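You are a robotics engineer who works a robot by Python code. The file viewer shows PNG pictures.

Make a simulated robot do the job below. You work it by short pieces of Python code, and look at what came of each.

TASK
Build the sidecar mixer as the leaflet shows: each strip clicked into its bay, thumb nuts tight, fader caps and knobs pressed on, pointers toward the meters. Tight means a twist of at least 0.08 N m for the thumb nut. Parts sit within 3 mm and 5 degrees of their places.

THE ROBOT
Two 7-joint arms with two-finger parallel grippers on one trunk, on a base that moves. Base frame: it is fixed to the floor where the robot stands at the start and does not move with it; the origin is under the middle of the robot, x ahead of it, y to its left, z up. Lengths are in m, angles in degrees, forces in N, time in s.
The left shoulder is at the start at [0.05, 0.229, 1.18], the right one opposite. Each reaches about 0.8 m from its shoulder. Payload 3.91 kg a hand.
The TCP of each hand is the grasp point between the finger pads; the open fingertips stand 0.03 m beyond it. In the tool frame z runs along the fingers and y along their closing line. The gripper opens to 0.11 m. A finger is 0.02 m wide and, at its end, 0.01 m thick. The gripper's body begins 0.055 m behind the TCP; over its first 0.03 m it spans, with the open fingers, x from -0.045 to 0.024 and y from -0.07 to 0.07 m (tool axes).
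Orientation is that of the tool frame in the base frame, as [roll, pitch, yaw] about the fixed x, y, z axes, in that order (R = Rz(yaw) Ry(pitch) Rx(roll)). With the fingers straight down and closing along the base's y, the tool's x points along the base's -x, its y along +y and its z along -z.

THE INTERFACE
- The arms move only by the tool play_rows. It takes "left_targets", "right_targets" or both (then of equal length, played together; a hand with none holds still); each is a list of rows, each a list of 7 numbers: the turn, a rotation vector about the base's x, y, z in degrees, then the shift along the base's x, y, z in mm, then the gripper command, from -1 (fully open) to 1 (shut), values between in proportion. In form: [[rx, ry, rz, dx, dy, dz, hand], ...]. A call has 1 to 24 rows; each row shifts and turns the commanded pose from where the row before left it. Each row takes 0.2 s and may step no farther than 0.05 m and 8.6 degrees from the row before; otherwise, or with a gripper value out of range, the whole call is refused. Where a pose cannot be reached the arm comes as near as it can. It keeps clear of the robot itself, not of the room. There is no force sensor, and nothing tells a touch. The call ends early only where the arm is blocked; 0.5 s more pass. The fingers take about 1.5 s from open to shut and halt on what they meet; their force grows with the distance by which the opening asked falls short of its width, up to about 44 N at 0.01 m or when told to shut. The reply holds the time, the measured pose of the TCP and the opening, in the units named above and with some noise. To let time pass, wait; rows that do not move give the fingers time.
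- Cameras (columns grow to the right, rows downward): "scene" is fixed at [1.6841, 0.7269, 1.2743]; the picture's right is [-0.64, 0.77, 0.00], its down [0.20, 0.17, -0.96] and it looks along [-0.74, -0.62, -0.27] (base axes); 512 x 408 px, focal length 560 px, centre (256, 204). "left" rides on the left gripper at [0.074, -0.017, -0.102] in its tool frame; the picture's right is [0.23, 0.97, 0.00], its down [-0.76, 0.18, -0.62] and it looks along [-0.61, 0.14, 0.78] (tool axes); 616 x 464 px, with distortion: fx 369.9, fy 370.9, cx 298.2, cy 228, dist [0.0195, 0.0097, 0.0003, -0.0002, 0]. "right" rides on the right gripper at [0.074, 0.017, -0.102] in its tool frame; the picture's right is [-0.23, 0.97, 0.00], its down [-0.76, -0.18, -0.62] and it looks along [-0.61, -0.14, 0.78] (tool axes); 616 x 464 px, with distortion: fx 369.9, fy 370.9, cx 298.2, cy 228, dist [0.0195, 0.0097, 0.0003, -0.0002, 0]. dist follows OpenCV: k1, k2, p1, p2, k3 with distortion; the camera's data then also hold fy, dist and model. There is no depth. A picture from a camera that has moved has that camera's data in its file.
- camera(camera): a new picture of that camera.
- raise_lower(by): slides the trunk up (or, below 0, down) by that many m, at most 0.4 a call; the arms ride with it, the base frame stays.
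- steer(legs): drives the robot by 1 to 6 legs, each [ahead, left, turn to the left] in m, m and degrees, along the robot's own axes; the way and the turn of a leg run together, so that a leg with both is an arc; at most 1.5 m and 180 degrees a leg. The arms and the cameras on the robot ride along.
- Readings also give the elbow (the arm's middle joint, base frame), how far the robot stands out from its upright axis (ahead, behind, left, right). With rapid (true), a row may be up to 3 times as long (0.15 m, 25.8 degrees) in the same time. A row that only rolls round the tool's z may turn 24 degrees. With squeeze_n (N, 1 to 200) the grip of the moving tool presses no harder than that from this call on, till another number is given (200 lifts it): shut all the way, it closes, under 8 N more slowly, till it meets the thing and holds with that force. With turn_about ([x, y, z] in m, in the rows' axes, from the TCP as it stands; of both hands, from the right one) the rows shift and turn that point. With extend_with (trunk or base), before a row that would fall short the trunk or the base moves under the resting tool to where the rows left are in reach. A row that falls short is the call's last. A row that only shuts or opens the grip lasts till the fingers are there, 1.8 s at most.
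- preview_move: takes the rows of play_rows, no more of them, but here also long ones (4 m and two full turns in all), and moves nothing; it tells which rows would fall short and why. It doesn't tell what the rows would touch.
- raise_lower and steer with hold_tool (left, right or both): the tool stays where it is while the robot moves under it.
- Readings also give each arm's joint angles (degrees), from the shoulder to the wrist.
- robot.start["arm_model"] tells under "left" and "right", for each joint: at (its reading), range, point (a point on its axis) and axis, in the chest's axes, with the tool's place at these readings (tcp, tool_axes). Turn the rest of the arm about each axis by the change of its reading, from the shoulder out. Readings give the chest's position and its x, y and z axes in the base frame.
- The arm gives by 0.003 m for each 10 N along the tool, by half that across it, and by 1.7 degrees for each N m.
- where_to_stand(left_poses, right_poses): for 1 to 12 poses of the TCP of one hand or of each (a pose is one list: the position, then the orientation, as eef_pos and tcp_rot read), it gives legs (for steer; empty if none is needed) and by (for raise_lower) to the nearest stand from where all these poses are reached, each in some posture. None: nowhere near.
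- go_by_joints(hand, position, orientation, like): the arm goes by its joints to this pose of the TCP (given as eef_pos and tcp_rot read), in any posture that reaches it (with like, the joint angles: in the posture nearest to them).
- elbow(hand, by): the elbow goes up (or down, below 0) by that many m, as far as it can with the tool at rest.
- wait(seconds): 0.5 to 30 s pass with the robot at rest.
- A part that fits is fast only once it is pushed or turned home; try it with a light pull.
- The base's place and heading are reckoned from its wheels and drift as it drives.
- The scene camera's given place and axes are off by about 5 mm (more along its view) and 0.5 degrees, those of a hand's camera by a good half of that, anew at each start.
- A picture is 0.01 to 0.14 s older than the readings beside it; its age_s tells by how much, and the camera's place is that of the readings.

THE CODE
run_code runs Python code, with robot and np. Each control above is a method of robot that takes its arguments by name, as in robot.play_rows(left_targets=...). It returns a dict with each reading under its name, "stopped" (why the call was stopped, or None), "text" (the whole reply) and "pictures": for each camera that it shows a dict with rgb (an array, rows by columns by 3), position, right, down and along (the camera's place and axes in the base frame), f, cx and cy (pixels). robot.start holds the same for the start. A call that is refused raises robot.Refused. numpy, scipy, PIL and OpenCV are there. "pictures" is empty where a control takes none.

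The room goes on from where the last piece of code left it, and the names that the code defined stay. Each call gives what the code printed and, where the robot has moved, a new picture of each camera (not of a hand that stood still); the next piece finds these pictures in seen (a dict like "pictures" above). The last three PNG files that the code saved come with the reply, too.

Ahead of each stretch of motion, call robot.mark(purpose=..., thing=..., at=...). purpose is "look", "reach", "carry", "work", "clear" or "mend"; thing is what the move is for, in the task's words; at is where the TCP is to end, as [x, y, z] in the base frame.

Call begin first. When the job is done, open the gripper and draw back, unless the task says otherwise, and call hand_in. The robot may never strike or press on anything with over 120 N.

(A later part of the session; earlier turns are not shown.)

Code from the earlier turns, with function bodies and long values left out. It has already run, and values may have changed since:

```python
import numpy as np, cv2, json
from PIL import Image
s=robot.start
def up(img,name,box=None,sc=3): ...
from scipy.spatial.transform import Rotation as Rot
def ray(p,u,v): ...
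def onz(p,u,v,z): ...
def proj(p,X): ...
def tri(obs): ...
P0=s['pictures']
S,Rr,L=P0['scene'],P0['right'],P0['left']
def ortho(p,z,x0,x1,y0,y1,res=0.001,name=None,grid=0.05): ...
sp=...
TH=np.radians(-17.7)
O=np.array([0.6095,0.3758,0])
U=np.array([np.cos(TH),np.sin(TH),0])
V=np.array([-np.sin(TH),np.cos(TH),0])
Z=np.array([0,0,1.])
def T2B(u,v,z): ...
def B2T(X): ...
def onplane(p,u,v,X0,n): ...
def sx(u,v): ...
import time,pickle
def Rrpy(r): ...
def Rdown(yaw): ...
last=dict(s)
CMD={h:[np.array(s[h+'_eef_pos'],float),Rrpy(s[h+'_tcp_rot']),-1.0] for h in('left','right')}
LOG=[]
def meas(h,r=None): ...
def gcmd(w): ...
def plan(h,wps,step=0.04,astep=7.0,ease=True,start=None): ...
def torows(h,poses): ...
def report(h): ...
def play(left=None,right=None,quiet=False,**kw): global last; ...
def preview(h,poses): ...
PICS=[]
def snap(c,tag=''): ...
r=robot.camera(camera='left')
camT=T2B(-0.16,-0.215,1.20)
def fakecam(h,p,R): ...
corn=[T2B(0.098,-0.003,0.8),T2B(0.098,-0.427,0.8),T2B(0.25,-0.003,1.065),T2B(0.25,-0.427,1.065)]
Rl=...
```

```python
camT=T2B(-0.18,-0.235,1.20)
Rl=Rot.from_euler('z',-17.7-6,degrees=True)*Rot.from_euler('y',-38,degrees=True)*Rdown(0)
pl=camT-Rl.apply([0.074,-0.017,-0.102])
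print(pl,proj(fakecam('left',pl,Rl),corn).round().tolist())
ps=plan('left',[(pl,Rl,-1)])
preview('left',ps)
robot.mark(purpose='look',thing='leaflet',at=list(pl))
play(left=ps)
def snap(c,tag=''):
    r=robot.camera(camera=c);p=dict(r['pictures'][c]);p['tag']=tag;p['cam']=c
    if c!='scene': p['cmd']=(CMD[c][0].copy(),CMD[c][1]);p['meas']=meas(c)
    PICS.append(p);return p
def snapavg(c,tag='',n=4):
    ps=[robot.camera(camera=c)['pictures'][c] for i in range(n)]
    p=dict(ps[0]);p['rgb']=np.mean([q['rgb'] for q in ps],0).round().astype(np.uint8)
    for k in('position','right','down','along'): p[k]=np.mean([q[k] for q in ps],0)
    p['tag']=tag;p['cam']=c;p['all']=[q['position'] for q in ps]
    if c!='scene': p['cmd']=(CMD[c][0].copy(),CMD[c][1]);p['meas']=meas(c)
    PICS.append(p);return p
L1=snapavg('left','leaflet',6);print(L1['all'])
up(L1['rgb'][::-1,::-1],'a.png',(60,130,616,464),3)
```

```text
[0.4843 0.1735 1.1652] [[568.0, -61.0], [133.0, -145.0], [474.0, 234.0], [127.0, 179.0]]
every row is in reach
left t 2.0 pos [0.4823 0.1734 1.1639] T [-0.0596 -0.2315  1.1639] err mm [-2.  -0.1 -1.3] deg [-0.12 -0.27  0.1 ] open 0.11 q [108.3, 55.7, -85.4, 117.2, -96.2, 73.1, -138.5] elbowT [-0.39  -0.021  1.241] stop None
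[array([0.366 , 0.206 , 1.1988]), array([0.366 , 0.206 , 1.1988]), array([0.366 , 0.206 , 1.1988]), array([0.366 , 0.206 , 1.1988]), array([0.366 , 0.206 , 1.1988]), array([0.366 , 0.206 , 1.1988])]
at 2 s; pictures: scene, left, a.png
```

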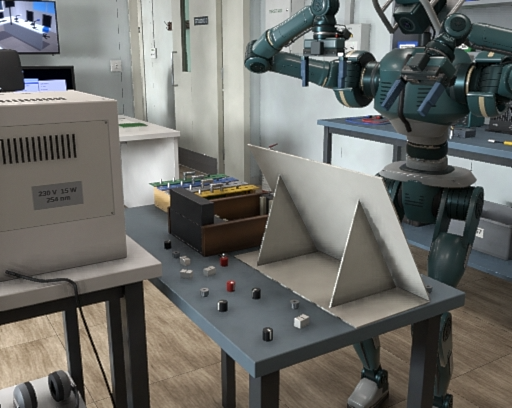

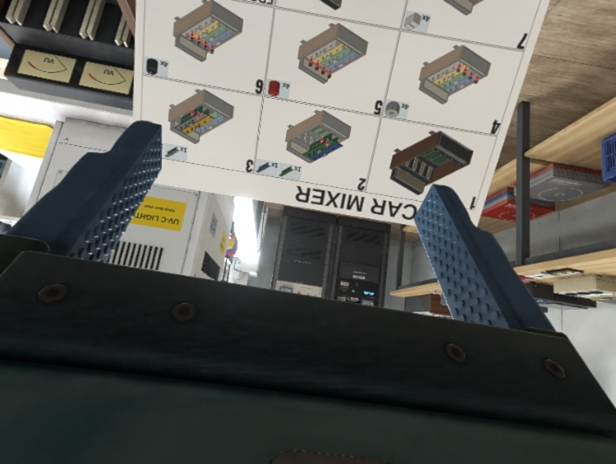

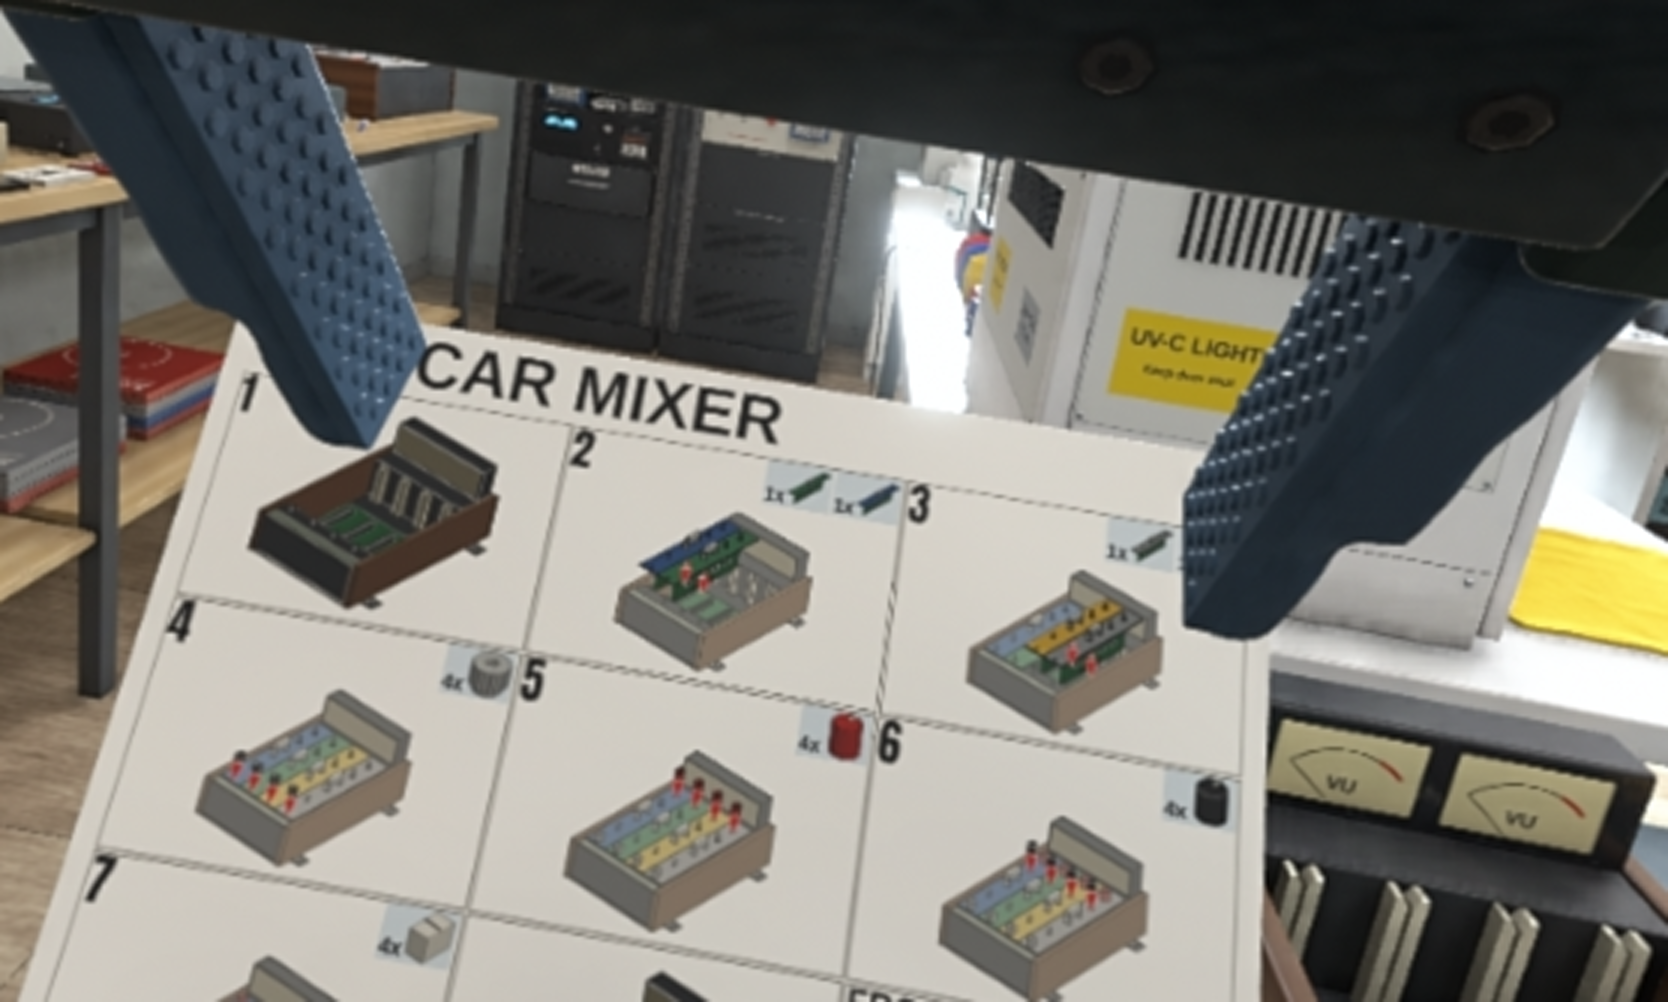

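```python
def rect(p,X0,a,b,w,h,res,name=None):
    A,B=np.meshgrid(np.arange(0,w,res),np.arange(0,h,res))
    X=X0+A[...,None]*a+B[...,None]*b
    uv=proj(p,X.reshape(-1,3)).reshape(*A.shape,2).astype(np.float32)
    im=cv2.remap(np.ascontiguousarray(p['rgb']),uv[...,0],uv[...,1],cv2.INTER_CUBIC)
    if name: Image.fromarray(im).save(name)
    return im
dn=corn[0]-corn[2];dn/=np.linalg.norm(dn)
rect(L1,corn[2],-V,dn,0.43,0.23,0.00027,'a.png')
rect(L,corn[2]+dn*0.19,-V,dn,0.43,0.13,0.00027,'b.png')
# UV box / bench
def lx(u,v): return 616-1-(60+u/3-.333),464-1-(130+v/3-.333)
print('uv corner bottom?',[B2T(onz(L1,*lx(1490,640),z)) for z in (0.85,0.9,0.95,1.0)])
print('bench front edge',[B2T(onz(L1,*lx(1500,690),z)) for z in (0.85,0.9,0.95,1.0)])
print('scene corner',[B2T(onz(S,161,264,z)) for z in (0.85,0.9,0.95,1.0)])
print('scene uv corner',[B2T(onz(S,126.5,256.5,z)) for z in (0.85,0.9,0.95,1.0)])
print('scene uv top',[B2T(onz(S,116.5,100,z)) for z in (1.15,1.18,1.2,1.22)])
```

```text
uv corner bottom? [array([ 0.6005, -0.7537,  0.85  ]), array([ 0.4886, -0.6794,  0.9   ]), array([ 0.3766, -0.6052,  0.95  ]), array([ 0.2647, -0.531 ,  1.    ])]
bench front edge [array([ 0.5246, -0.7191,  0.85  ]), array([ 0.4235, -0.6498,  0.9   ]), array([ 0.3225, -0.5805,  0.95  ]), array([ 0.2214, -0.5112,  1.    ])]
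scene corner [array([ 0.5089, -0.3509,  0.85  ]), array([ 0.557 , -0.2316,  0.9   ]), array([ 0.6051, -0.1124,  0.95  ]), array([0.6532, 0.0069, 1.    ])]
scene uv corner [array([ 0.5538, -0.4301,  0.85  ]), array([ 0.5966, -0.3015,  0.9   ]), array([ 0.6394, -0.1729,  0.95  ]), array([ 0.6822, -0.0443,  1.    ])]
scene uv top [array([ 0.4486, -0.7442,  1.15  ]), array([ 0.5617, -0.405 ,  1.18  ]), array([ 0.637 , -0.1789,  1.2   ]), array([0.7124, 0.0473, 1.22  ])]
at 2 s; pictures: a.png, b.png
```

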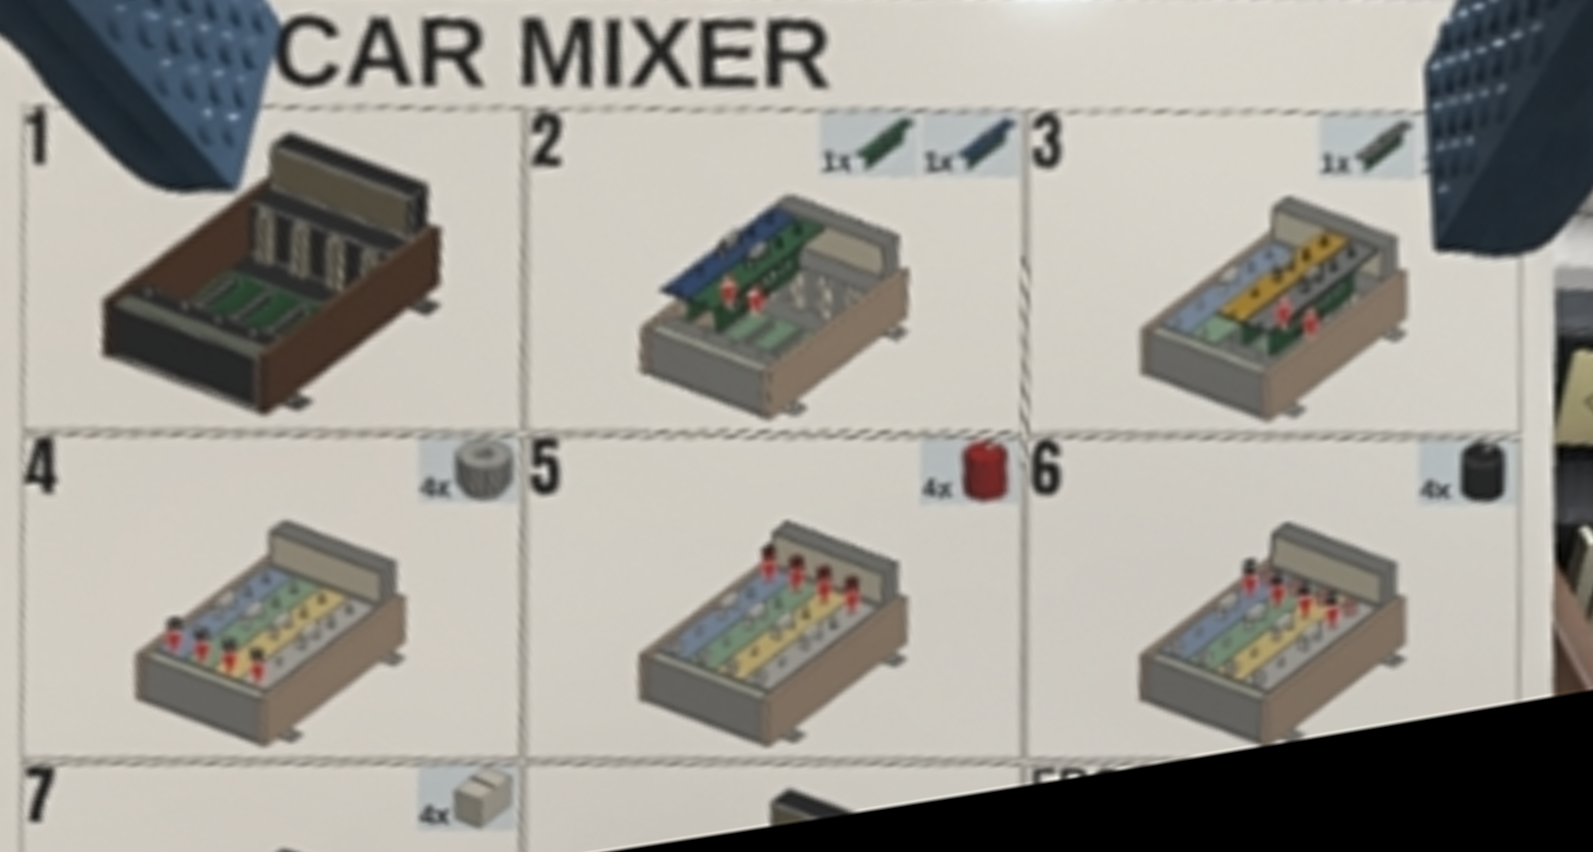

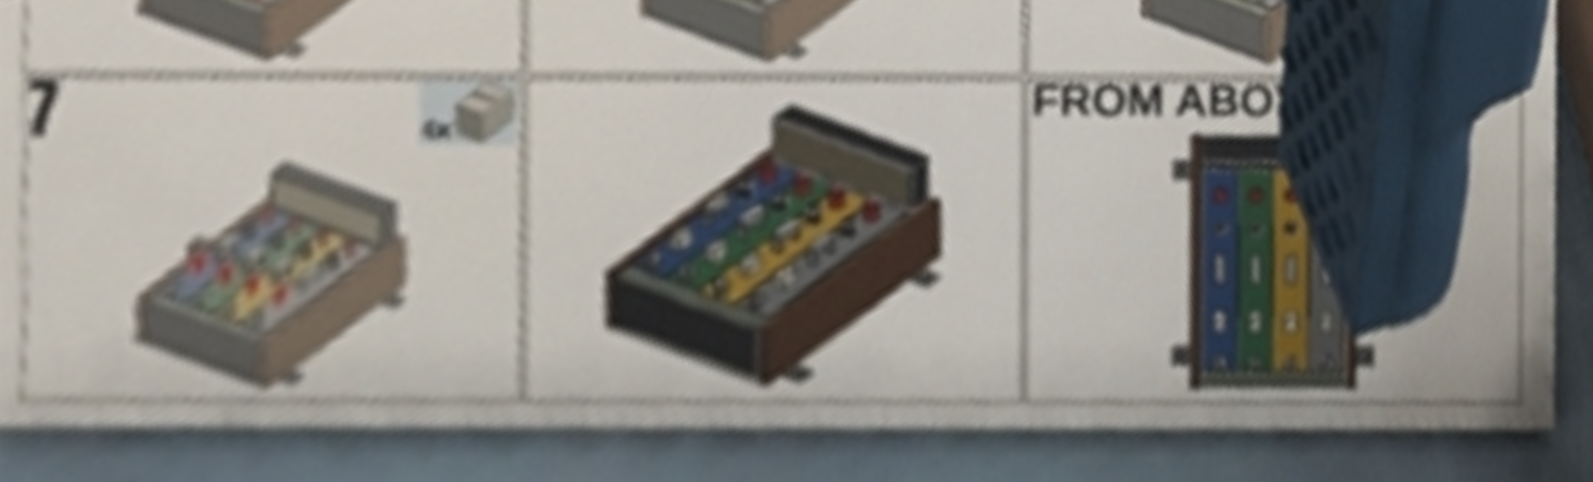

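```python
AM=s['arm_model']
def rod(a,t):
    K=np.array([[0,-a[2],a[1]],[a[2],0,-a[0]],[-a[1],a[0],0]]);return np.eye(3)+np.sin(t)*K+(1-np.cos(t))*K@K
class Arm:
    def __init__(s_,h):
        m=AM[h];s_.h=h;s_.q0=np.array(m['at']);s_.rng=np.array(m['range']);s_.pt=np.array(m['point']);s_.ax=np.array(m['axis']);s_.ax/=np.linalg.norm(s_.ax,axis=1)[:,None]
        s_.tcp=np.array(m['tcp']);s_.R0=Rot.from_matrix(np.array(m['tool_axes']).T).as_matrix()
    def fk(s_,q):
        R=np.eye(3);t=np.zeros(3);P=[];A=[]
        for i in range(7):
            P.append(R@s_.pt[i]+t);A.append(R@s_.ax[i])
            Ri=rod(s_.ax[i],np.radians(q[i]-s_.q0[i]));t=t+R@(s_.pt[i]-Ri@s_.pt[i]);R=R@Ri
        return R@s_.tcp+t,R@s_.R0,np.array(P),np.array(A)
    def jac(s_,q):
        p,R,P,A=s_.fk(q);return p,R,P,np.vstack([np.cross(A,p-P).T,A.T])
    def ik(s_,p,R,q,it=40):
        q=np.array(q,float)
        for k in range(it):
            pp,RR,P,J=s_.jac(q);e=np.r_[p-pp,Rot.from_matrix(R@RR.T).as_rotvec()]
            if np.abs(e).max()<2e-5: return q,True
            dq=J.T@np.linalg.solve(J@J.T+1e-5*np.eye(6),e);m=np.abs(dq).max()
            if m>0.4: dq*=0.4/m
            q=q+np.degrees(dq)
        return q,False
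    def family(s_,p,R,q,st=6):
        q,ok=s_.ik(p,R,q,80)
        if not ok: return []
        out=[q]
        for sg in(1,-1):
            c=q.copy();pn=None;bad=0
            for k in range(45):
                J=s_.jac(c)[3];n=np.linalg.svd(J)[2][-1]
                if pn is None: n=n*sg
                elif n@pn<0: n=-n
                pn=n;c,ok=s_.ik(p,R,c+n*st,8)
                if not ok: break
                out.append(c)
        return out
    def margin(s_,q,n=7): return np.minimum(q-s_.rng[:,0],s_.rng[:,1]-q)[:n].min()
ARM={h:Arm(h) for h in('left','right')}
p,R,P,A=ARM['left'].fk(last['left_joint angles']);print(p+np.array(last['chest position']),meas('left')[0],np.degrees((Rot.from_matrix(R)*meas('left')[1].inv()).as_rotvec()),P[3]+last['chest position'],last['left_elbow'])
print(last['text'])
for h in ARM:
    p,R,P,A=ARM[h].fk(np.zeros(7));print(h,p,'\n',P,'\n',A)
up(seen['scene']['rgb'],'a.png',(230,0,512,200),5)
up(S['rgb'],'b.png',(330,130,512,408),4)
```

```text
[0.4835 0.1722 1.1648] [0.4823 0.1734 1.1639] [-0.0956  0.1003  0.0865] [0.2308 0.4731 1.2428] [0.2315, 0.4748, 1.241]
time: 2.0
left_eef_pos: [0.4823, 0.1734, 1.1639]
left_tcp_rot: [-180.0, 38.3, 156.4]
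left_opening: 0.11
left_joint angles: [108.3, 55.7, -85.4, 117.2, -96.2, 73.1, -138.5]
left_elbow: [0.2315, 0.4748, 1.241]
right_eef_pos: [0.3092, -0.1693, 1.1986]
right_tcp_rot: [179.9, 0.1, -180.0]
right_opening: 0.1099
right_joint angles: [105.6, 44.8, -62.9, 120.5, -58.4, 115.2, -94.3]
right_elbow: [0.2694, -0.4347, 1.252]
left joints allow a turn about the tool's z of: [30.0, -310.0]
trunk travel left (down, up): [-0.4, 0.103]
robot x, y, heading: [0.0006, 0.0027, 0.1]
stands out: [0.533, 0.295, 0.535, 0.504]
chest position: [-0.0002, -0.0007, 1.1813]
chest axes: [[1.0, 0.0, 0.0], [0.0, 1.0, 0.0], [0.0, 0.0, 1.0]]
left [ 0.05    0.2288 -0.8   ] 
 [[ 0.05    0.1646  0.    ]
 [ 0.05    0.229   0.    ]
 [ 0.05    0.229  -0.093 ]
 [ 0.07    0.229  -0.3099]
 [ 0.05    0.229  -0.406 ]
 [ 0.05    0.2289 -0.61  ]
 [ 0.05    0.2289 -0.665 ]] 
 [[ 0.     -1.      0.    ]
 [ 1.      0.      0.    ]
 [-0.      0.0001  1.    ]
 [-0.0001 -1.      0.0001]
 [-0.      0.0001  1.    ]
 [-0.     -1.      0.0001]
 [-0.      0.0002  1.    ]]
right [ 0.05  -0.229 -0.8  ] 
 [[ 0.05   -0.1646  0.    ]
 [ 0.05   -0.229   0.    ]
 [ 0.05   -0.229  -0.093 ]
 [ 0.07   -0.229  -0.31  ]
 [ 0.05   -0.229  -0.4059]
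 [ 0.05   -0.229  -0.61  ]
 [ 0.0499 -0.229  -0.665 ]] 
 [[ 0. -1.  0.]
 [-1.  0.  0.]
 [-0.  0. -1.]
 [-0. -1. -0.]
 [-0.  0. -1.]
 [-0. -1. -0.]
 [ 0.  0. -1.]]
at 2 s; pictures: a.png, b.png
```

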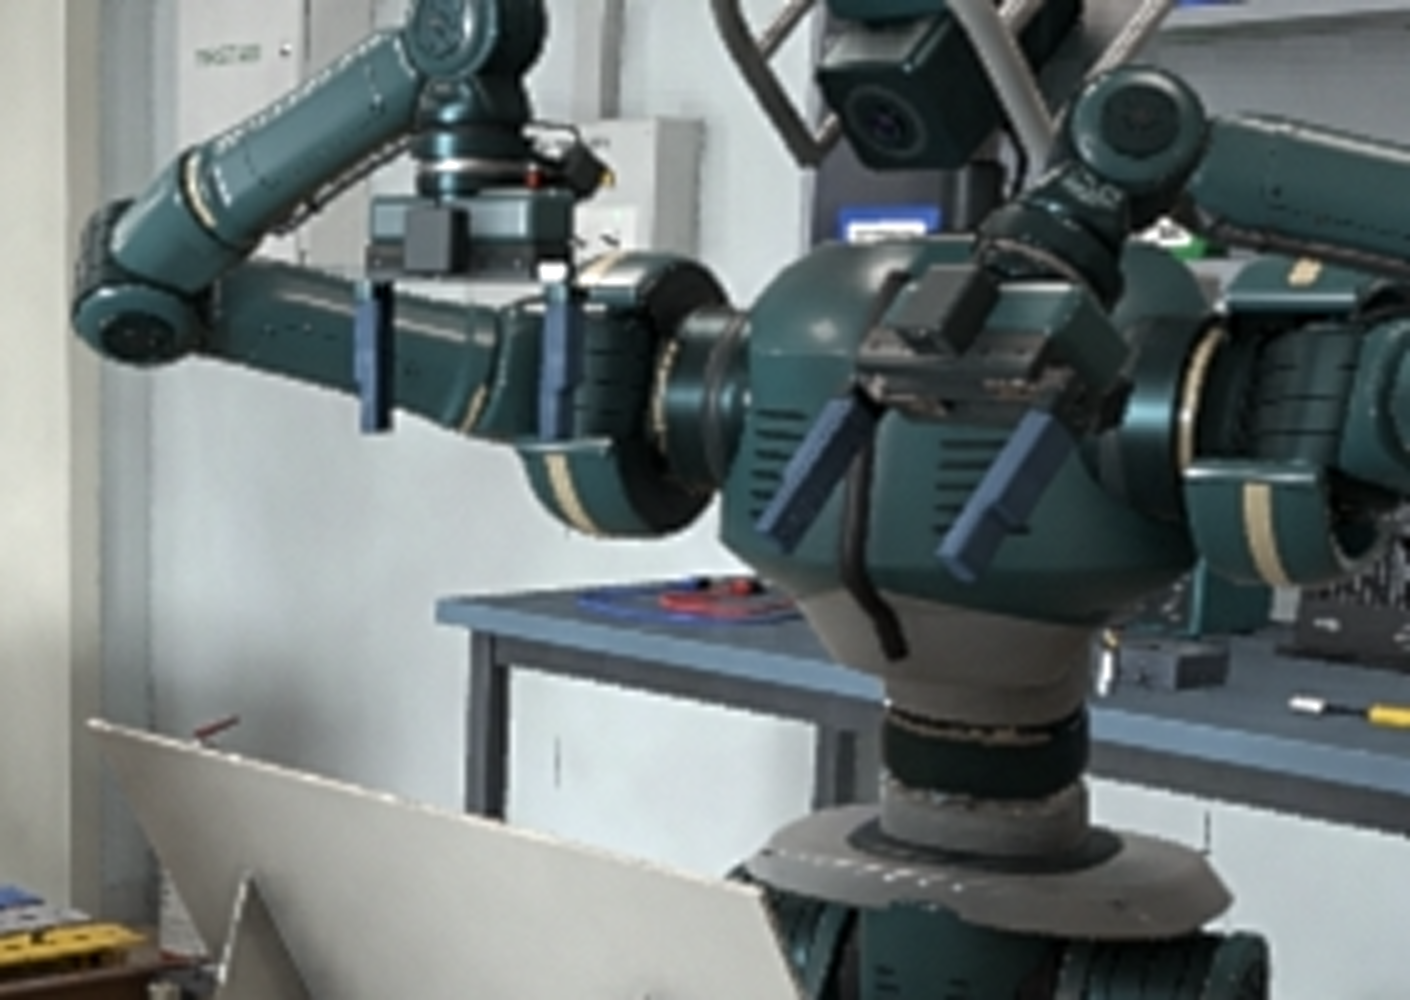

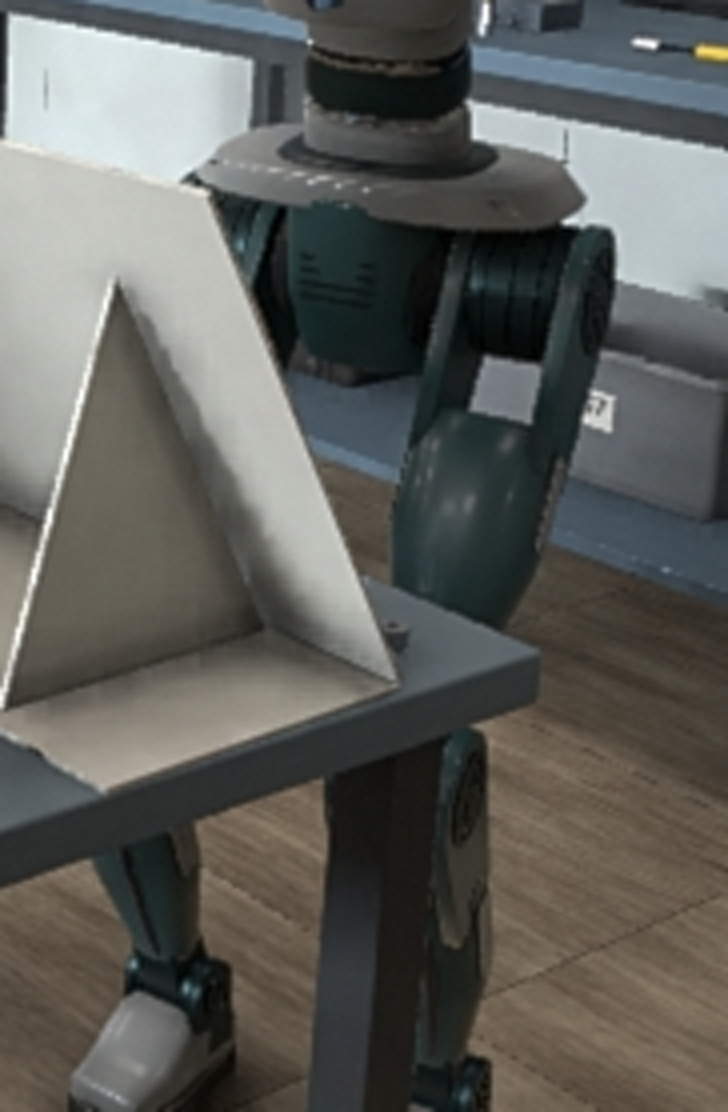

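```python
FAR={k:B2T(onz(S,*sx(u,v),0.808))[:2] for k,(u,v) in sp.items()}
NEAR={'nut_d':B2T([0.6565,0.3197,0])[:2],'red_c':B2T(onz(L,293,136,0.809))[:2],'red_d':B2T(onz(L,248,89,0.809))[:2]}
print(NEAR)
LB0=np.array([0.098,0,0.8]);LBd=np.array([0.152,0,0.265]);LBl=np.linalg.norm(LBd);LBd=LBd/LBl
def dleaf(X):
    X=np.atleast_2d(X);a=np.clip((X-LB0)@LBd,0,LBl);v=np.clip(X[:,1],-0.427,0)
    C=LB0+a[:,None]*LBd;C[:,1]=v
    return np.linalg.norm(X-C,axis=1)
def duv(X):
    X=np.atleast_2d(X);C=np.clip(X,[0.55,-0.78,0.85],[0.9,-0.42,1.19]);return np.linalg.norm(X-C,axis=1)
def standR(st): return Rot.from_euler('z',st[2],degrees=True).as_matrix()
def clear(h,st,q):
    p,R,P,A=ARM[h].fk(q);Rs=standR(st);Q=P@Rs.T+np.array([st[0],st[1],st[3]])
    f=np.linspace(0,1,12)[:,None]
    pts=np.vstack([Q[1]+f*(Q[3]-Q[1]),Q[3]+f*(Q[5]-Q[3])])
    return min(dleaf(pts).min(),duv(pts).min()),Q[3]
def fam(h,st,X,yaw=0,q=None):
    Rs=standR(st);p=Rs.T@(np.array(X)-[st[0],st[1],st[3]]);R=Rs.T@Rdown(yaw).as_matrix()
    if np.linalg.norm(p+[0,0,.19]-ARM[h].pt[1])>0.608: return []
    return [q for q in ARM[h].family(p,R,ARM[h].q0 if q is None else q,10) if ARM[h].margin(q,6)>3]
tg={k:[*v,0.833] for k,v in FAR.items()}
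tg.update({'nutbay1':[0.053,-0.487,0.9],'nutbay4':[0.053,-0.63,0.9],'gain1':[0.276,-0.487,0.905],'gain4':[0.276,-0.63,0.905]})
tg.update({k:[*v,0.833] for k,v in NEAR.items()})
tg.update({'yellow':[0.17,-0.75,0.9],'green':[0.17,-0.93,0.9]})
def evalstand(h,st):
    print('==',h,st)
    for k,X in tg.items():
        F=fam(h,st,X)
        if not F: print('  ',k,'--');continue
        c=[(clear(h,st,q)) for q in F];o=np.argsort([x[1][2] for x in c])
        o=o[np.linspace(0,len(o)-1,5).astype(int)]
        print('  %-9s'%k,'q4 %.0f'%F[0][3],' '.join('z%.2f:c%.3f'%(c[i][1][2],c[i][0]) for i in o))
t=time.time()
evalstand('left',(-0.24,-0.42,-60,1.28));evalstand('left',(-0.24,-0.33,-80,1.28));evalstand('right',(-0.24,-0.25,60,1.28));print(time.time()-t)
```

```text
{'nut_d': array([ 0.0618, -0.0392]), 'red_c': array([ 0.0504, -0.2305]), 'red_d': array([ 0.0284, -0.3007])}
== left (-0.24, -0.42, -60, 1.28)
  k_black_a q4 64 z1.03:c0.003 z1.08:c0.011 z1.15:c0.070 z1.20:c0.102 z1.25:c0.130
  nut_a     q4 70 z1.02:c0.000 z1.08:c0.005 z1.16:c0.076 z1.21:c0.109 z1.25:c0.125
  cap_a     q4 74 z1.02:c0.004 z1.10:c0.023 z1.18:c0.088 z1.22:c0.110 z1.26:c0.124
  cap_b     q4 68 z1.03:c0.005 z1.10:c0.022 z1.20:c0.100 z1.23:c0.116 z1.25:c0.116
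  cap_c     q4 82 z1.00:c0.007 z1.11:c0.017 z1.24:c0.098 z1.25:c0.104 z1.26:c0.109
  red_a     q4 95 z1.00:c0.001 z1.12:c0.011 z1.24:c0.068 z1.25:c0.071 z1.26:c0.074
  red_b     q4 80 z1.07:c0.003 z1.27:c0.105 z1.28:c0.108 z1.29:c0.113 z1.30:c0.120
  nut_b     q4 62 z1.04:c0.003 z1.13:c0.040 z1.23:c0.117 z1.25:c0.126 z1.26:c0.133
  black_b   q4 82 z1.10:c0.001 z1.28:c0.087 z1.30:c0.094 z1.30:c0.103 z1.31:c0.101
  black_c   q4 55 z1.07:c0.006 z1.07:c0.006 z1.08:c0.009 z1.09:c0.012 z1.11:c0.020
  nut_c     q4 81 z1.13:c0.013 z1.29:c0.074 z1.30:c0.072 z1.30:c0.071 z1.30:c0.069
  cap_d     q4 62 z1.10:c0.009 z1.19:c0.030 z1.27:c0.088 z1.27:c0.088 z1.27:c0.087
  black_d   q4 27 z1.11:c0.021 z1.11:c0.023 z1.12:c0.030 z1.13:c0.034 z1.14:c0.043
  nutbay1   q4 140 z1.03:c0.124 z1.08:c0.065 z1.14:c0.075 z1.19:c0.102 z1.24:c0.128
  nutbay4   q4 119 z1.01:c0.076 z1.06:c0.038 z1.13:c0.067 z1.21:c0.135 z1.30:c0.226
  gain1     q4 112 z1.01:c0.022 z1.13:c0.040 z1.23:c0.061 z1.25:c0.063 z1.28:c0.066
  gain4     q4 94 z1.01:c0.055 z1.08:c0.023 z1.16:c0.073 z1.22:c0.117 z1.30:c0.164
   nut_d --
   red_c --
   red_d --
  yellow    q4 84 z1.02:c0.106 z1.06:c0.064 z1.14:c0.084 z1.23:c0.174 z1.30:c0.254
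   green --
== left (-0.24, -0.33, -80, 1.28)
  k_black_a q4 66 z1.03:c0.008 z1.11:c0.041 z1.18:c0.101 z1.22:c0.119 z1.25:c0.135
  nut_a     q4 73 z1.02:c0.007 z1.13:c0.055 z1.22:c0.119 z1.24:c0.127 z1.26:c0.131
  cap_a     q4 77 z1.01:c0.001 z1.14:c0.060 z1.26:c0.129 z1.26:c0.130 z1.26:c0.131
  cap_b     q4 71 z1.06:c0.011 z1.27:c0.116 z1.27:c0.116 z1.28:c0.116 z1.29:c0.116
  cap_c     q4 85 z1.08:c0.002 z1.28:c0.120 z1.30:c0.123 z1.31:c0.125 z1.31:c0.125
  red_a     q4 97 z1.27:c0.079 z1.30:c0.082 z1.31:c0.083 z1.32:c0.083 z1.32:c0.083
  red_b     q4 83 z1.13:c0.022 z1.29:c0.115 z1.30:c0.121 z1.31:c0.125 z1.31:c0.124
  nut_b     q4 66 z1.07:c0.000 z1.18:c0.079 z1.28:c0.155 z1.28:c0.154 z1.28:c0.154
  black_b   q4 85 z1.19:c0.043 z1.30:c0.108 z1.30:c0.107 z1.31:c0.106 z1.31:c0.104
  black_c   q4 60 z1.10:c0.013 z1.18:c0.073 z1.26:c0.149 z1.26:c0.149 z1.27:c0.149
  nut_c     q4 85 z1.26:c0.042 z1.27:c0.078 z1.28:c0.078 z1.28:c0.078 z1.29:c0.078
  cap_d     q4 67 z1.24:c0.053 z1.24:c0.053 z1.24:c0.053 z1.24:c0.053 z1.24:c0.053
  black_d   q4 38 z1.08:c0.002 z1.10:c0.016 z1.13:c0.032 z1.16:c0.051 z1.18:c0.071
  nutbay1   q4 140 z1.02:c0.118 z1.10:c0.041 z1.17:c0.090 z1.21:c0.110 z1.25:c0.134
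  nutbay4   q4 117 z1.00:c0.076 z1.07:c0.028 z1.15:c0.085 z1.22:c0.153 z1.30:c0.226
  gain1     q4 114 z1.24:c0.062 z1.31:c0.070 z1.39:c0.072 z1.39:c0.072 z1.39:c0.072
  gain4     q4 94 z1.01:c0.050 z1.10:c0.033 z1.19:c0.103 z1.24:c0.130 z1.28:c0.156
   nut_d --
   red_c --
   red_d --
  yellow    q4 82 z1.02:c0.101 z1.08:c0.054 z1.15:c0.096 z1.22:c0.171 z1.29:c0.241
   green --
== right (-0.24, -0.25, 60, 1.28)
  k_black_a q4 60 z1.06:c0.100 z1.15:c0.139 z1.27:c0.146 z1.27:c0.146 z1.27:c0.146
  nut_a     q4 67 z1.05:c0.063 z1.27:c0.129 z1.28:c0.130 z1.28:c0.130 z1.28:c0.131
  cap_a     q4 72 z1.06:c0.044 z1.27:c0.118 z1.28:c0.120 z1.28:c0.122 z1.29:c0.126
  cap_b     q4 67 z1.03:c0.002 z1.13:c0.051 z1.23:c0.113 z1.25:c0.116 z1.26:c0.116
  cap_c     q4 82 z1.05:c0.010 z1.27:c0.105 z1.27:c0.106 z1.27:c0.107 z1.29:c0.118
  red_a     q4 94 z1.08:c0.019 z1.29:c0.070 z1.30:c0.075 z1.32:c0.080 z1.32:c0.080
  red_b     q4 81 z1.01:c0.000 z1.09:c0.012 z1.20:c0.088 z1.23:c0.103 z1.26:c0.113
  nut_b     q4 64 z1.04:c0.008 z1.11:c0.035 z1.18:c0.098 z1.22:c0.123 z1.25:c0.140
  black_b   q4 84 z1.00:c0.008 z1.09:c0.008 z1.18:c0.072 z1.22:c0.091 z1.26:c0.102
  black_c   q4 58 z1.04:c0.002 z1.09:c0.021 z1.16:c0.085 z1.20:c0.116 z1.24:c0.138
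  nut_c     q4 85 z1.01:c0.002 z1.08:c0.006 z1.16:c0.056 z1.21:c0.070 z1.26:c0.077
  cap_d     q4 68 z1.03:c0.005 z1.08:c0.005 z1.14:c0.058 z1.19:c0.085 z1.25:c0.095
  black_d   q4 38 z1.08:c0.007 z1.11:c0.032 z1.14:c0.068 z1.18:c0.097 z1.21:c0.110
   nutbay1 --
   nutbay4 --
  gain1     q4 110 z1.24:c0.072 z1.37:c0.072 z1.39:c0.072 z1.39:c0.072 z1.39:c0.072
  gain4     q4 89 z1.29:c0.207 z1.33:c0.180 z1.35:c0.190 z1.36:c0.198 z1.37:c0.203
  nut_d     q4 108 z0.99:c0.093 z1.04:c0.046 z1.10:c0.041 z1.17:c0.079 z1.25:c0.127
  red_c     q4 133 z1.09:c0.124 z1.12:c0.078 z1.15:c0.072 z1.17:c0.076 z1.20:c0.087
   red_d --
   yellow --
   green --
12.495375394821167
at 2 s; pictures: none, as the robot has not moved
```

```python
from scipy.optimize import brentq
Ee=np.array([0.02,0,-0.31]);W0=np.array([0,0,-0.61])
def Ry(t): c,s_=np.cos(t),np.sin(t);return np.array([[c,0,s_],[0,1,0],[-s_,0,c]])
RT0={h:ARM[h].fk(np.zeros(7))[1] for h in ARM}
def wq(q4): return Ee+Ry(-q4)@(W0-Ee)
def aik(h,p,R,n=72,lim=True):
    sg=1 if h=='left' else -1;Sh=np.array([0.05,0.229*sg,0]);W=p-0.19*R[:,2]-Sh;d=np.linalg.norm(W)
    lo,hi=np.radians(7.6),np.radians(144)
    if d>np.linalg.norm(wq(lo)) or d<np.linalg.norm(wq(hi)): return np.zeros((0,7))
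    q4=brentq(lambda x:np.linalg.norm(wq(x))-d,lo,hi);w=wq(q4)
    Ra=Rot.align_vectors([W/d],[w/d])[0];Rs=Rot.from_rotvec(np.linspace(0,2*np.pi,n,endpoint=False)[:,None]*W/d)*Ra
    a=Rs.as_euler('YXZ',degrees=True);Rw=(Rs*Rot.from_matrix(Ry(-q4))).inv()*Rot.from_matrix(R@RT0[h].T);b=Rw.as_euler('ZYZ',degrees=True)
    wr=lambda x:(x+180)%360-180
    out=[]
    for aa in(a,np.c_[a[:,0]+180,180-a[:,1],a[:,2]+180]):
        for bb in(b,np.c_[b[:,0]+180,-b[:,1],b[:,2]+180]):
            out.append(wr(np.c_[-aa[:,0],sg*aa[:,1],sg*aa[:,2],np.full(n,np.degrees(q4)),sg*bb[:,0],-bb[:,1],sg*bb[:,2]]))
    Q=np.vstack(out);r=ARM[h].rng
    if lim: Q=Q[(np.minimum(Q-r[:,0],r[:,1]-Q)[:,:6]>2).all(1)]
    return Q
p,R,_,_=ARM['left'].fk(ARM['left'].q0);Q=aik('left',p,R);i=np.abs(Q-ARM['left'].q0).sum(1).argmin();print(Q[i],ARM['left'].q0)
p,R,_,_=ARM['right'].fk(ARM['right'].q0);Q=aik('right',p,R);i=np.abs(Q-ARM['right'].q0).sum(1).argmin();print(Q[i],ARM['right'].q0)
def fam(h,st,X,yaw=0):
    Rs=standR(st);p=Rs.T@(np.array(X)-[st[0],st[1],st[3]]);R=Rs.T@Rdown(yaw).as_matrix()
    Q=aik(h,p,R,48);return Q[(Q[:,5]>0)&(Q[:,2]<10)]
def evalstand(h,st,keys=None):
    print('==',h,st)
    for k,X in tg.items():
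        if keys and k not in keys: continue
        F=fam(h,st,X)
        if not len(F): print('  ',k,'--');continue
        c=[(clear(h,st,q)) for q in F];o=np.argsort([x[1][2] for x in c])
        o2=o[np.linspace(0,len(o)-1,5).astype(int)];j=o[np.abs(F[o,2]+90).argmin()]
        print('  %-9s'%k,' '.join('z%.2f:c%.3f'%(c[i][1][2],c[i][0]) for i in o2),'| z%.2f c%.3f'%(c[j][1][2],c[j][0]),F[j].round())
evalstand('left',(-0.20,-0.43,-35,1.28));evalstand('right',(-0.20,-0.43,-35,1.28),['nutbay1','nutbay4','gain1','gain4','yellow','green','red_c','red_d'])
evalstand('left',(-0.22,-0.38,-50,1.28));evalstand('right',(-0.22,-0.38,-50,1.28),['nutbay1','nutbay4','gain1','gain4','yellow','green','red_c','red_d'])
```

```text
[ 108.5864   30.6874  -91.7983   90.6191  -73.8753   97.4561 -119.2303] [ 108.88   30.69  -92.2    90.62  -73.63   97.2  -119.31]
[113.7254  47.1356 -72.381  120.5016 -56.48   109.906  -97.9259] [105.66  44.83 -62.9  120.51 -58.45 115.16 -94.29]
== left (-0.2, -0.43, -35, 1.28)
  k_black_a z1.07:c0.004 z1.10:c0.020 z1.14:c0.055 z1.18:c0.084 z1.22:c0.103 | z1.15 c0.064 [  64.   22.  -90.   44. -100.   66. -121.]
  nut_a     z1.04:c0.001 z1.08:c0.005 z1.13:c0.054 z1.19:c0.096 z1.24:c0.114 | z1.16 c0.078 [  64.   35.  -93.   56.  -99.   63. -121.]
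  cap_a     z1.03:c0.000 z1.06:c0.009 z1.12:c0.042 z1.19:c0.093 z1.24:c0.118 | z1.17 c0.083 [  63.   43.  -94.   64.  -99.   61. -121.]
  cap_b     z1.04:c0.009 z1.07:c0.008 z1.12:c0.041 z1.18:c0.095 z1.24:c0.116 | z1.17 c0.083 [  58.   50.  -87.   61.  -98.   62. -133.]
  cap_c     z1.01:c0.000 z1.04:c0.007 z1.11:c0.023 z1.19:c0.080 z1.26:c0.110 | z1.19 c0.080 [  61.   58.  -96.   77. -100.   57. -122.]
  red_a     z1.00:c0.007 z1.04:c0.001 z1.11:c0.016 z1.18:c0.054 z1.26:c0.075 | z1.18 c0.054 [  57.   57.  -93.   89. -109.   60. -108.]
  red_b     z1.03:c0.010 z1.08:c0.009 z1.13:c0.029 z1.19:c0.069 z1.26:c0.104 | z1.19 c0.069 [  47.   69.  -81.   79. -100.   56. -133.]
  nut_b     z1.05:c0.006 z1.08:c0.006 z1.14:c0.052 z1.19:c0.091 z1.24:c0.127 | z1.19 c0.091 [  57.   61.  -90.   61.  -90.   57. -145.]
  black_b   z1.07:c0.009 z1.11:c0.008 z1.17:c0.035 z1.21:c0.057 z1.26:c0.082 | z1.23 c0.067 [  55.   77.  -98.   84.  -94.   47. -136.]
  black_c   z1.06:c0.002 z1.10:c0.011 z1.16:c0.058 z1.20:c0.091 z1.24:c0.125 | z1.20 c0.091 [  55.   67.  -93.   58.  -83.   54. -156.]
  nut_c     z1.15:c0.007 z1.17:c0.012 z1.19:c0.021 z1.21:c0.030 z1.25:c0.043 | z1.25 c0.043 [  20.   87.  -69.   88.  -91.   41. -144.]
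  cap_d     z1.17:c0.024 z1.19:c0.032 z1.20:c0.039 z1.22:c0.047 z1.25:c0.061 | z1.25 c0.061 [  49.   86. -102.   73.  -72.   40. -167.]
  black_d   z1.11:c0.016 z1.14:c0.038 z1.18:c0.063 z1.21:c0.086 z1.23:c0.103 | z1.21 c0.086 [ 50.  73. -98.  46. -62.  50. 178.]
  nutbay1   z0.99:c0.121 z1.02:c0.081 z1.11:c0.049 z1.22:c0.120 z1.31:c0.169 | z1.09 c0.044 [  41.   37.  -86.  129. -136.   94.  -56.]
  nutbay4   z0.99:c0.121 z1.06:c0.065 z1.15:c0.087 z1.25:c0.174 z1.34:c0.246 | z1.10 c0.057 [  54.   13.  -89.  102. -126.   90.  -57.]
  gain1     z1.00:c0.020 z1.04:c0.016 z1.13:c0.041 z1.21:c0.057 z1.31:c0.069 | z1.18 c0.052 [  64.   49.  -90.  102. -111.   74.  -90.]
  gain4     z1.04:c0.061 z1.08:c0.035 z1.16:c0.074 z1.24:c0.127 z1.31:c0.167 | z1.18 c0.088 [  70.   24.  -94.   76. -105.   74.  -90.]
  nut_d     z1.30:c0.142 z1.30:c0.142 z1.31:c0.142 z1.31:c0.142 z1.31:c0.142 | z1.31 c0.142 [-12.  99. -91. 116. 142.  21. -19.]
  red_c     z1.13:c0.152 z1.14:c0.152 z1.15:c0.152 z1.16:c0.152 z1.18:c0.152 | z1.18 c0.152 [ -61.   60.   -9.  135. -161.   61.  -96.]
   red_d --
  yellow    z1.07:c0.133 z1.11:c0.103 z1.17:c0.121 z1.23:c0.182 z1.28:c0.240 | z1.15 c0.111 [  65.   -2.  -87.   58. -113.   80.  -83.]
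   green --
== right (-0.2, -0.43, -35, 1.28)
  nutbay1   z1.00:c0.193 z1.05:c0.193 z1.11:c0.193 z1.19:c0.193 z1.28:c0.193 | z1.07 c0.193 [  46.   -2.  -91.  100. -133.   97. -116.]
  nutbay4   z0.99:c0.274 z1.04:c0.274 z1.13:c0.274 z1.24:c0.274 z1.33:c0.274 | z1.11 c0.274 [  54.   20.  -89.  108. -125.   89. -128.]
   gain1 --
  gain4     z1.14:c0.207 z1.15:c0.207 z1.17:c0.207 z1.19:c0.207 z1.21:c0.207 | z1.17 c0.207 [  67.  -18.  -88.   33. -110.   77. -162.]
   red_c --
   red_d --
  yellow    z1.04:c0.333 z1.07:c0.333 z1.14:c0.333 z1.23:c0.333 z1.30:c0.333 | z1.16 c0.333 [  68.   16.  -92.   75. -109.   77. -154.]
  green     z1.09:c0.409 z1.12:c0.409 z1.17:c0.409 z1.22:c0.409 z1.26:c0.409 | z1.18 c0.409 [  70.   21.  -89.   48. -101.   73.  174.]
== left (-0.22, -0.38, -50, 1.28)
  k_black_a z1.06:c0.007 z1.08:c0.009 z1.13:c0.055 z1.18:c0.092 z1.22:c0.112 | z1.16 c0.076 [  61.   38.  -86.   50.  -99.   64. -117.]
  nut_a     z1.04:c0.009 z1.06:c0.002 z1.12:c0.050 z1.18:c0.100 z1.24:c0.121 | z1.17 c0.090 [  58.   50.  -87.   61.  -98.   62. -117.]
  cap_a     z1.03:c0.007 z1.06:c0.001 z1.12:c0.050 z1.19:c0.105 z1.25:c0.126 | z1.18 c0.095 [  55.   58.  -86.   69.  -99.   60. -117.]
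  cap_b     z1.04:c0.005 z1.08:c0.003 z1.14:c0.065 z1.19:c0.108 z1.25:c0.116 | z1.19 c0.108 [  54.   65.  -88.   66.  -92.   56. -128.]
  cap_c     z1.03:c0.009 z1.08:c0.004 z1.14:c0.047 z1.20:c0.090 z1.25:c0.113 | z1.22 c0.100 [  59.   71.  -99.   81.  -95.   50. -117.]
  red_a     z1.01:c0.003 z1.06:c0.007 z1.12:c0.022 z1.18:c0.061 z1.26:c0.080 | z1.21 c0.069 [  54.   70.  -94.   92. -106.   53. -102.]
  red_b     z1.10:c0.007 z1.14:c0.036 z1.18:c0.065 z1.22:c0.089 z1.26:c0.106 | z1.24 c0.098 [  52.   82.  -98.   83.  -90.   44. -128.]
  nut_b     z1.08:c0.011 z1.11:c0.032 z1.16:c0.075 z1.21:c0.113 z1.25:c0.138 | z1.21 c0.113 [  47.   75.  -87.   66.  -83.   50. -142.]
  black_b   z1.20:c0.054 z1.22:c0.065 z1.24:c0.074 z1.26:c0.082 z1.30:c0.098 | z1.26 c0.082 [ -30.   88.  -21.   88.  -90.   39. -132.]
  black_c   z1.11:c0.026 z1.15:c0.053 z1.18:c0.080 z1.21:c0.103 z1.25:c0.129 | z1.23 c0.113 [  36.   81.  -81.   64.  -75.   47. -153.]
  nut_c     z1.08:c0.005 z1.12:c0.006 z1.29:c0.060 z1.31:c0.069 z1.32:c0.074 | z1.29 c0.060 [  41.   97. -105.   91.  -80.   26. -143.]
  cap_d     z1.07:c0.006 z1.11:c0.010 z1.14:c0.015 z1.28:c0.081 z1.30:c0.092 | z1.28 c0.081 [  40.   96. -109.   77.  -51.   27. -174.]
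  black_d   z1.09:c0.007 z1.18:c0.062 z1.20:c0.081 z1.22:c0.097 z1.25:c0.116 | z1.24 c0.110 [ 28.  85. -92.  52. -42.  41. 174.]
  nutbay1   z0.99:c0.108 z1.02:c0.067 z1.11:c0.042 z1.19:c0.100 z1.29:c0.154 | z1.13 c0.064 [  51.   46.  -93.  130. -131.   84.  -43.]
  nutbay4   z0.99:c0.110 z1.05:c0.054 z1.15:c0.084 z1.25:c0.174 z1.34:c0.247 | z1.12 c0.062 [  57.   24.  -88.  103. -122.   86.  -51.]
  gain1     z1.00:c0.018 z1.04:c0.015 z1.13:c0.042 z1.21:c0.059 z1.31:c0.070 | z1.21 c0.059 [  64.   63.  -92.  105. -109.   69.  -84.]
  gain4     z1.03:c0.051 z1.07:c0.028 z1.14:c0.062 z1.23:c0.119 z1.30:c0.162 | z1.18 c0.092 [  68.   38.  -90.   79. -105.   74.  -87.]
  nut_d     z1.28:c0.139 z1.28:c0.139 z1.28:c0.139 z1.28:c0.139 z1.28:c0.139 | z1.28 c0.139 [   8.   93. -124.  117.  130.   34.    3.]
   red_c --
   red_d --
  yellow    z1.07:c0.119 z1.10:c0.094 z1.15:c0.106 z1.22:c0.170 z1.28:c0.232 | z1.17 c0.119 [  69.   12.  -91.   61. -105.   76.  -79.]
   green --
== right (-0.22, -0.38, -50, 1.28)
  nutbay1   z1.01:c0.193 z1.05:c0.193 z1.11:c0.193 z1.18:c0.193 z1.25:c0.193 | z1.07 c0.193 [  46.   -9.  -89.   89. -134.   96. -135.]
  nutbay4   z1.01:c0.274 z1.07:c0.274 z1.15:c0.274 z1.24:c0.274 z1.32:c0.274 | z1.13 c0.274 [  61.    7.  -92.   89. -119.   85. -146.]
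   gain1 --
   gain4 --
   red_c --
   red_d --
  yellow    z1.12:c0.333 z1.14:c0.333 z1.17:c0.333 z1.21:c0.333 z1.23:c0.333 | z1.17 c0.333 [  69.  -13.  -90.   34. -105.   75.  178.]
   green --
at 2 s; pictures: none, as the robot has not moved
```

```python
YAW=-17.7
def Rp(pitch,yaw=0): return Rot.from_euler('z',YAW+yaw,degrees=True)*Rot.from_euler('y',-pitch,degrees=True)*Rdown(0)
p1=T2B(0.02,-0.555,1.02);R1=Rp(15)
fc=fakecam('right',p1,R1)
print(proj(fc,[T2B(0.053,-0.487,0.865),T2B(0.053,-0.63,0.865),T2B(0.29,-0.487,0.865),T2B(0.29,-0.63,0.865),T2B(0.02,-0.45,0.87)]).round())
ps=plan('right',[(p1,R1,-1)]);preview('right',ps)
robot.mark(purpose='reach',thing='blue MIC strip (passing over the bays)',at=list(p1))
play(right=ps)
A1=snapavg('right','frame1')
up(A1['rgb'][::-1,::-1],'a.png',(60,130,616,464),3)
```

```text
[[403.  36.]
 [194.  88.]
 [402. 240.]
 [282. 261.]
 [475. -39.]]
every row is in reach
right t 3.9 pos [ 0.4627 -0.1587  1.0191] T [ 0.0227 -0.5538  1.0191] err mm [ 2.9  0.3 -0.9] deg [-0.15  0.47 -0.08] open 0.1099 q [95.9, 41.3, -92.5, 111.2, -100.0, 89.3, -92.3] elbowT [-0.058 -0.853  1.203] stop None
at 4 s; pictures: scene, right, a.png
```

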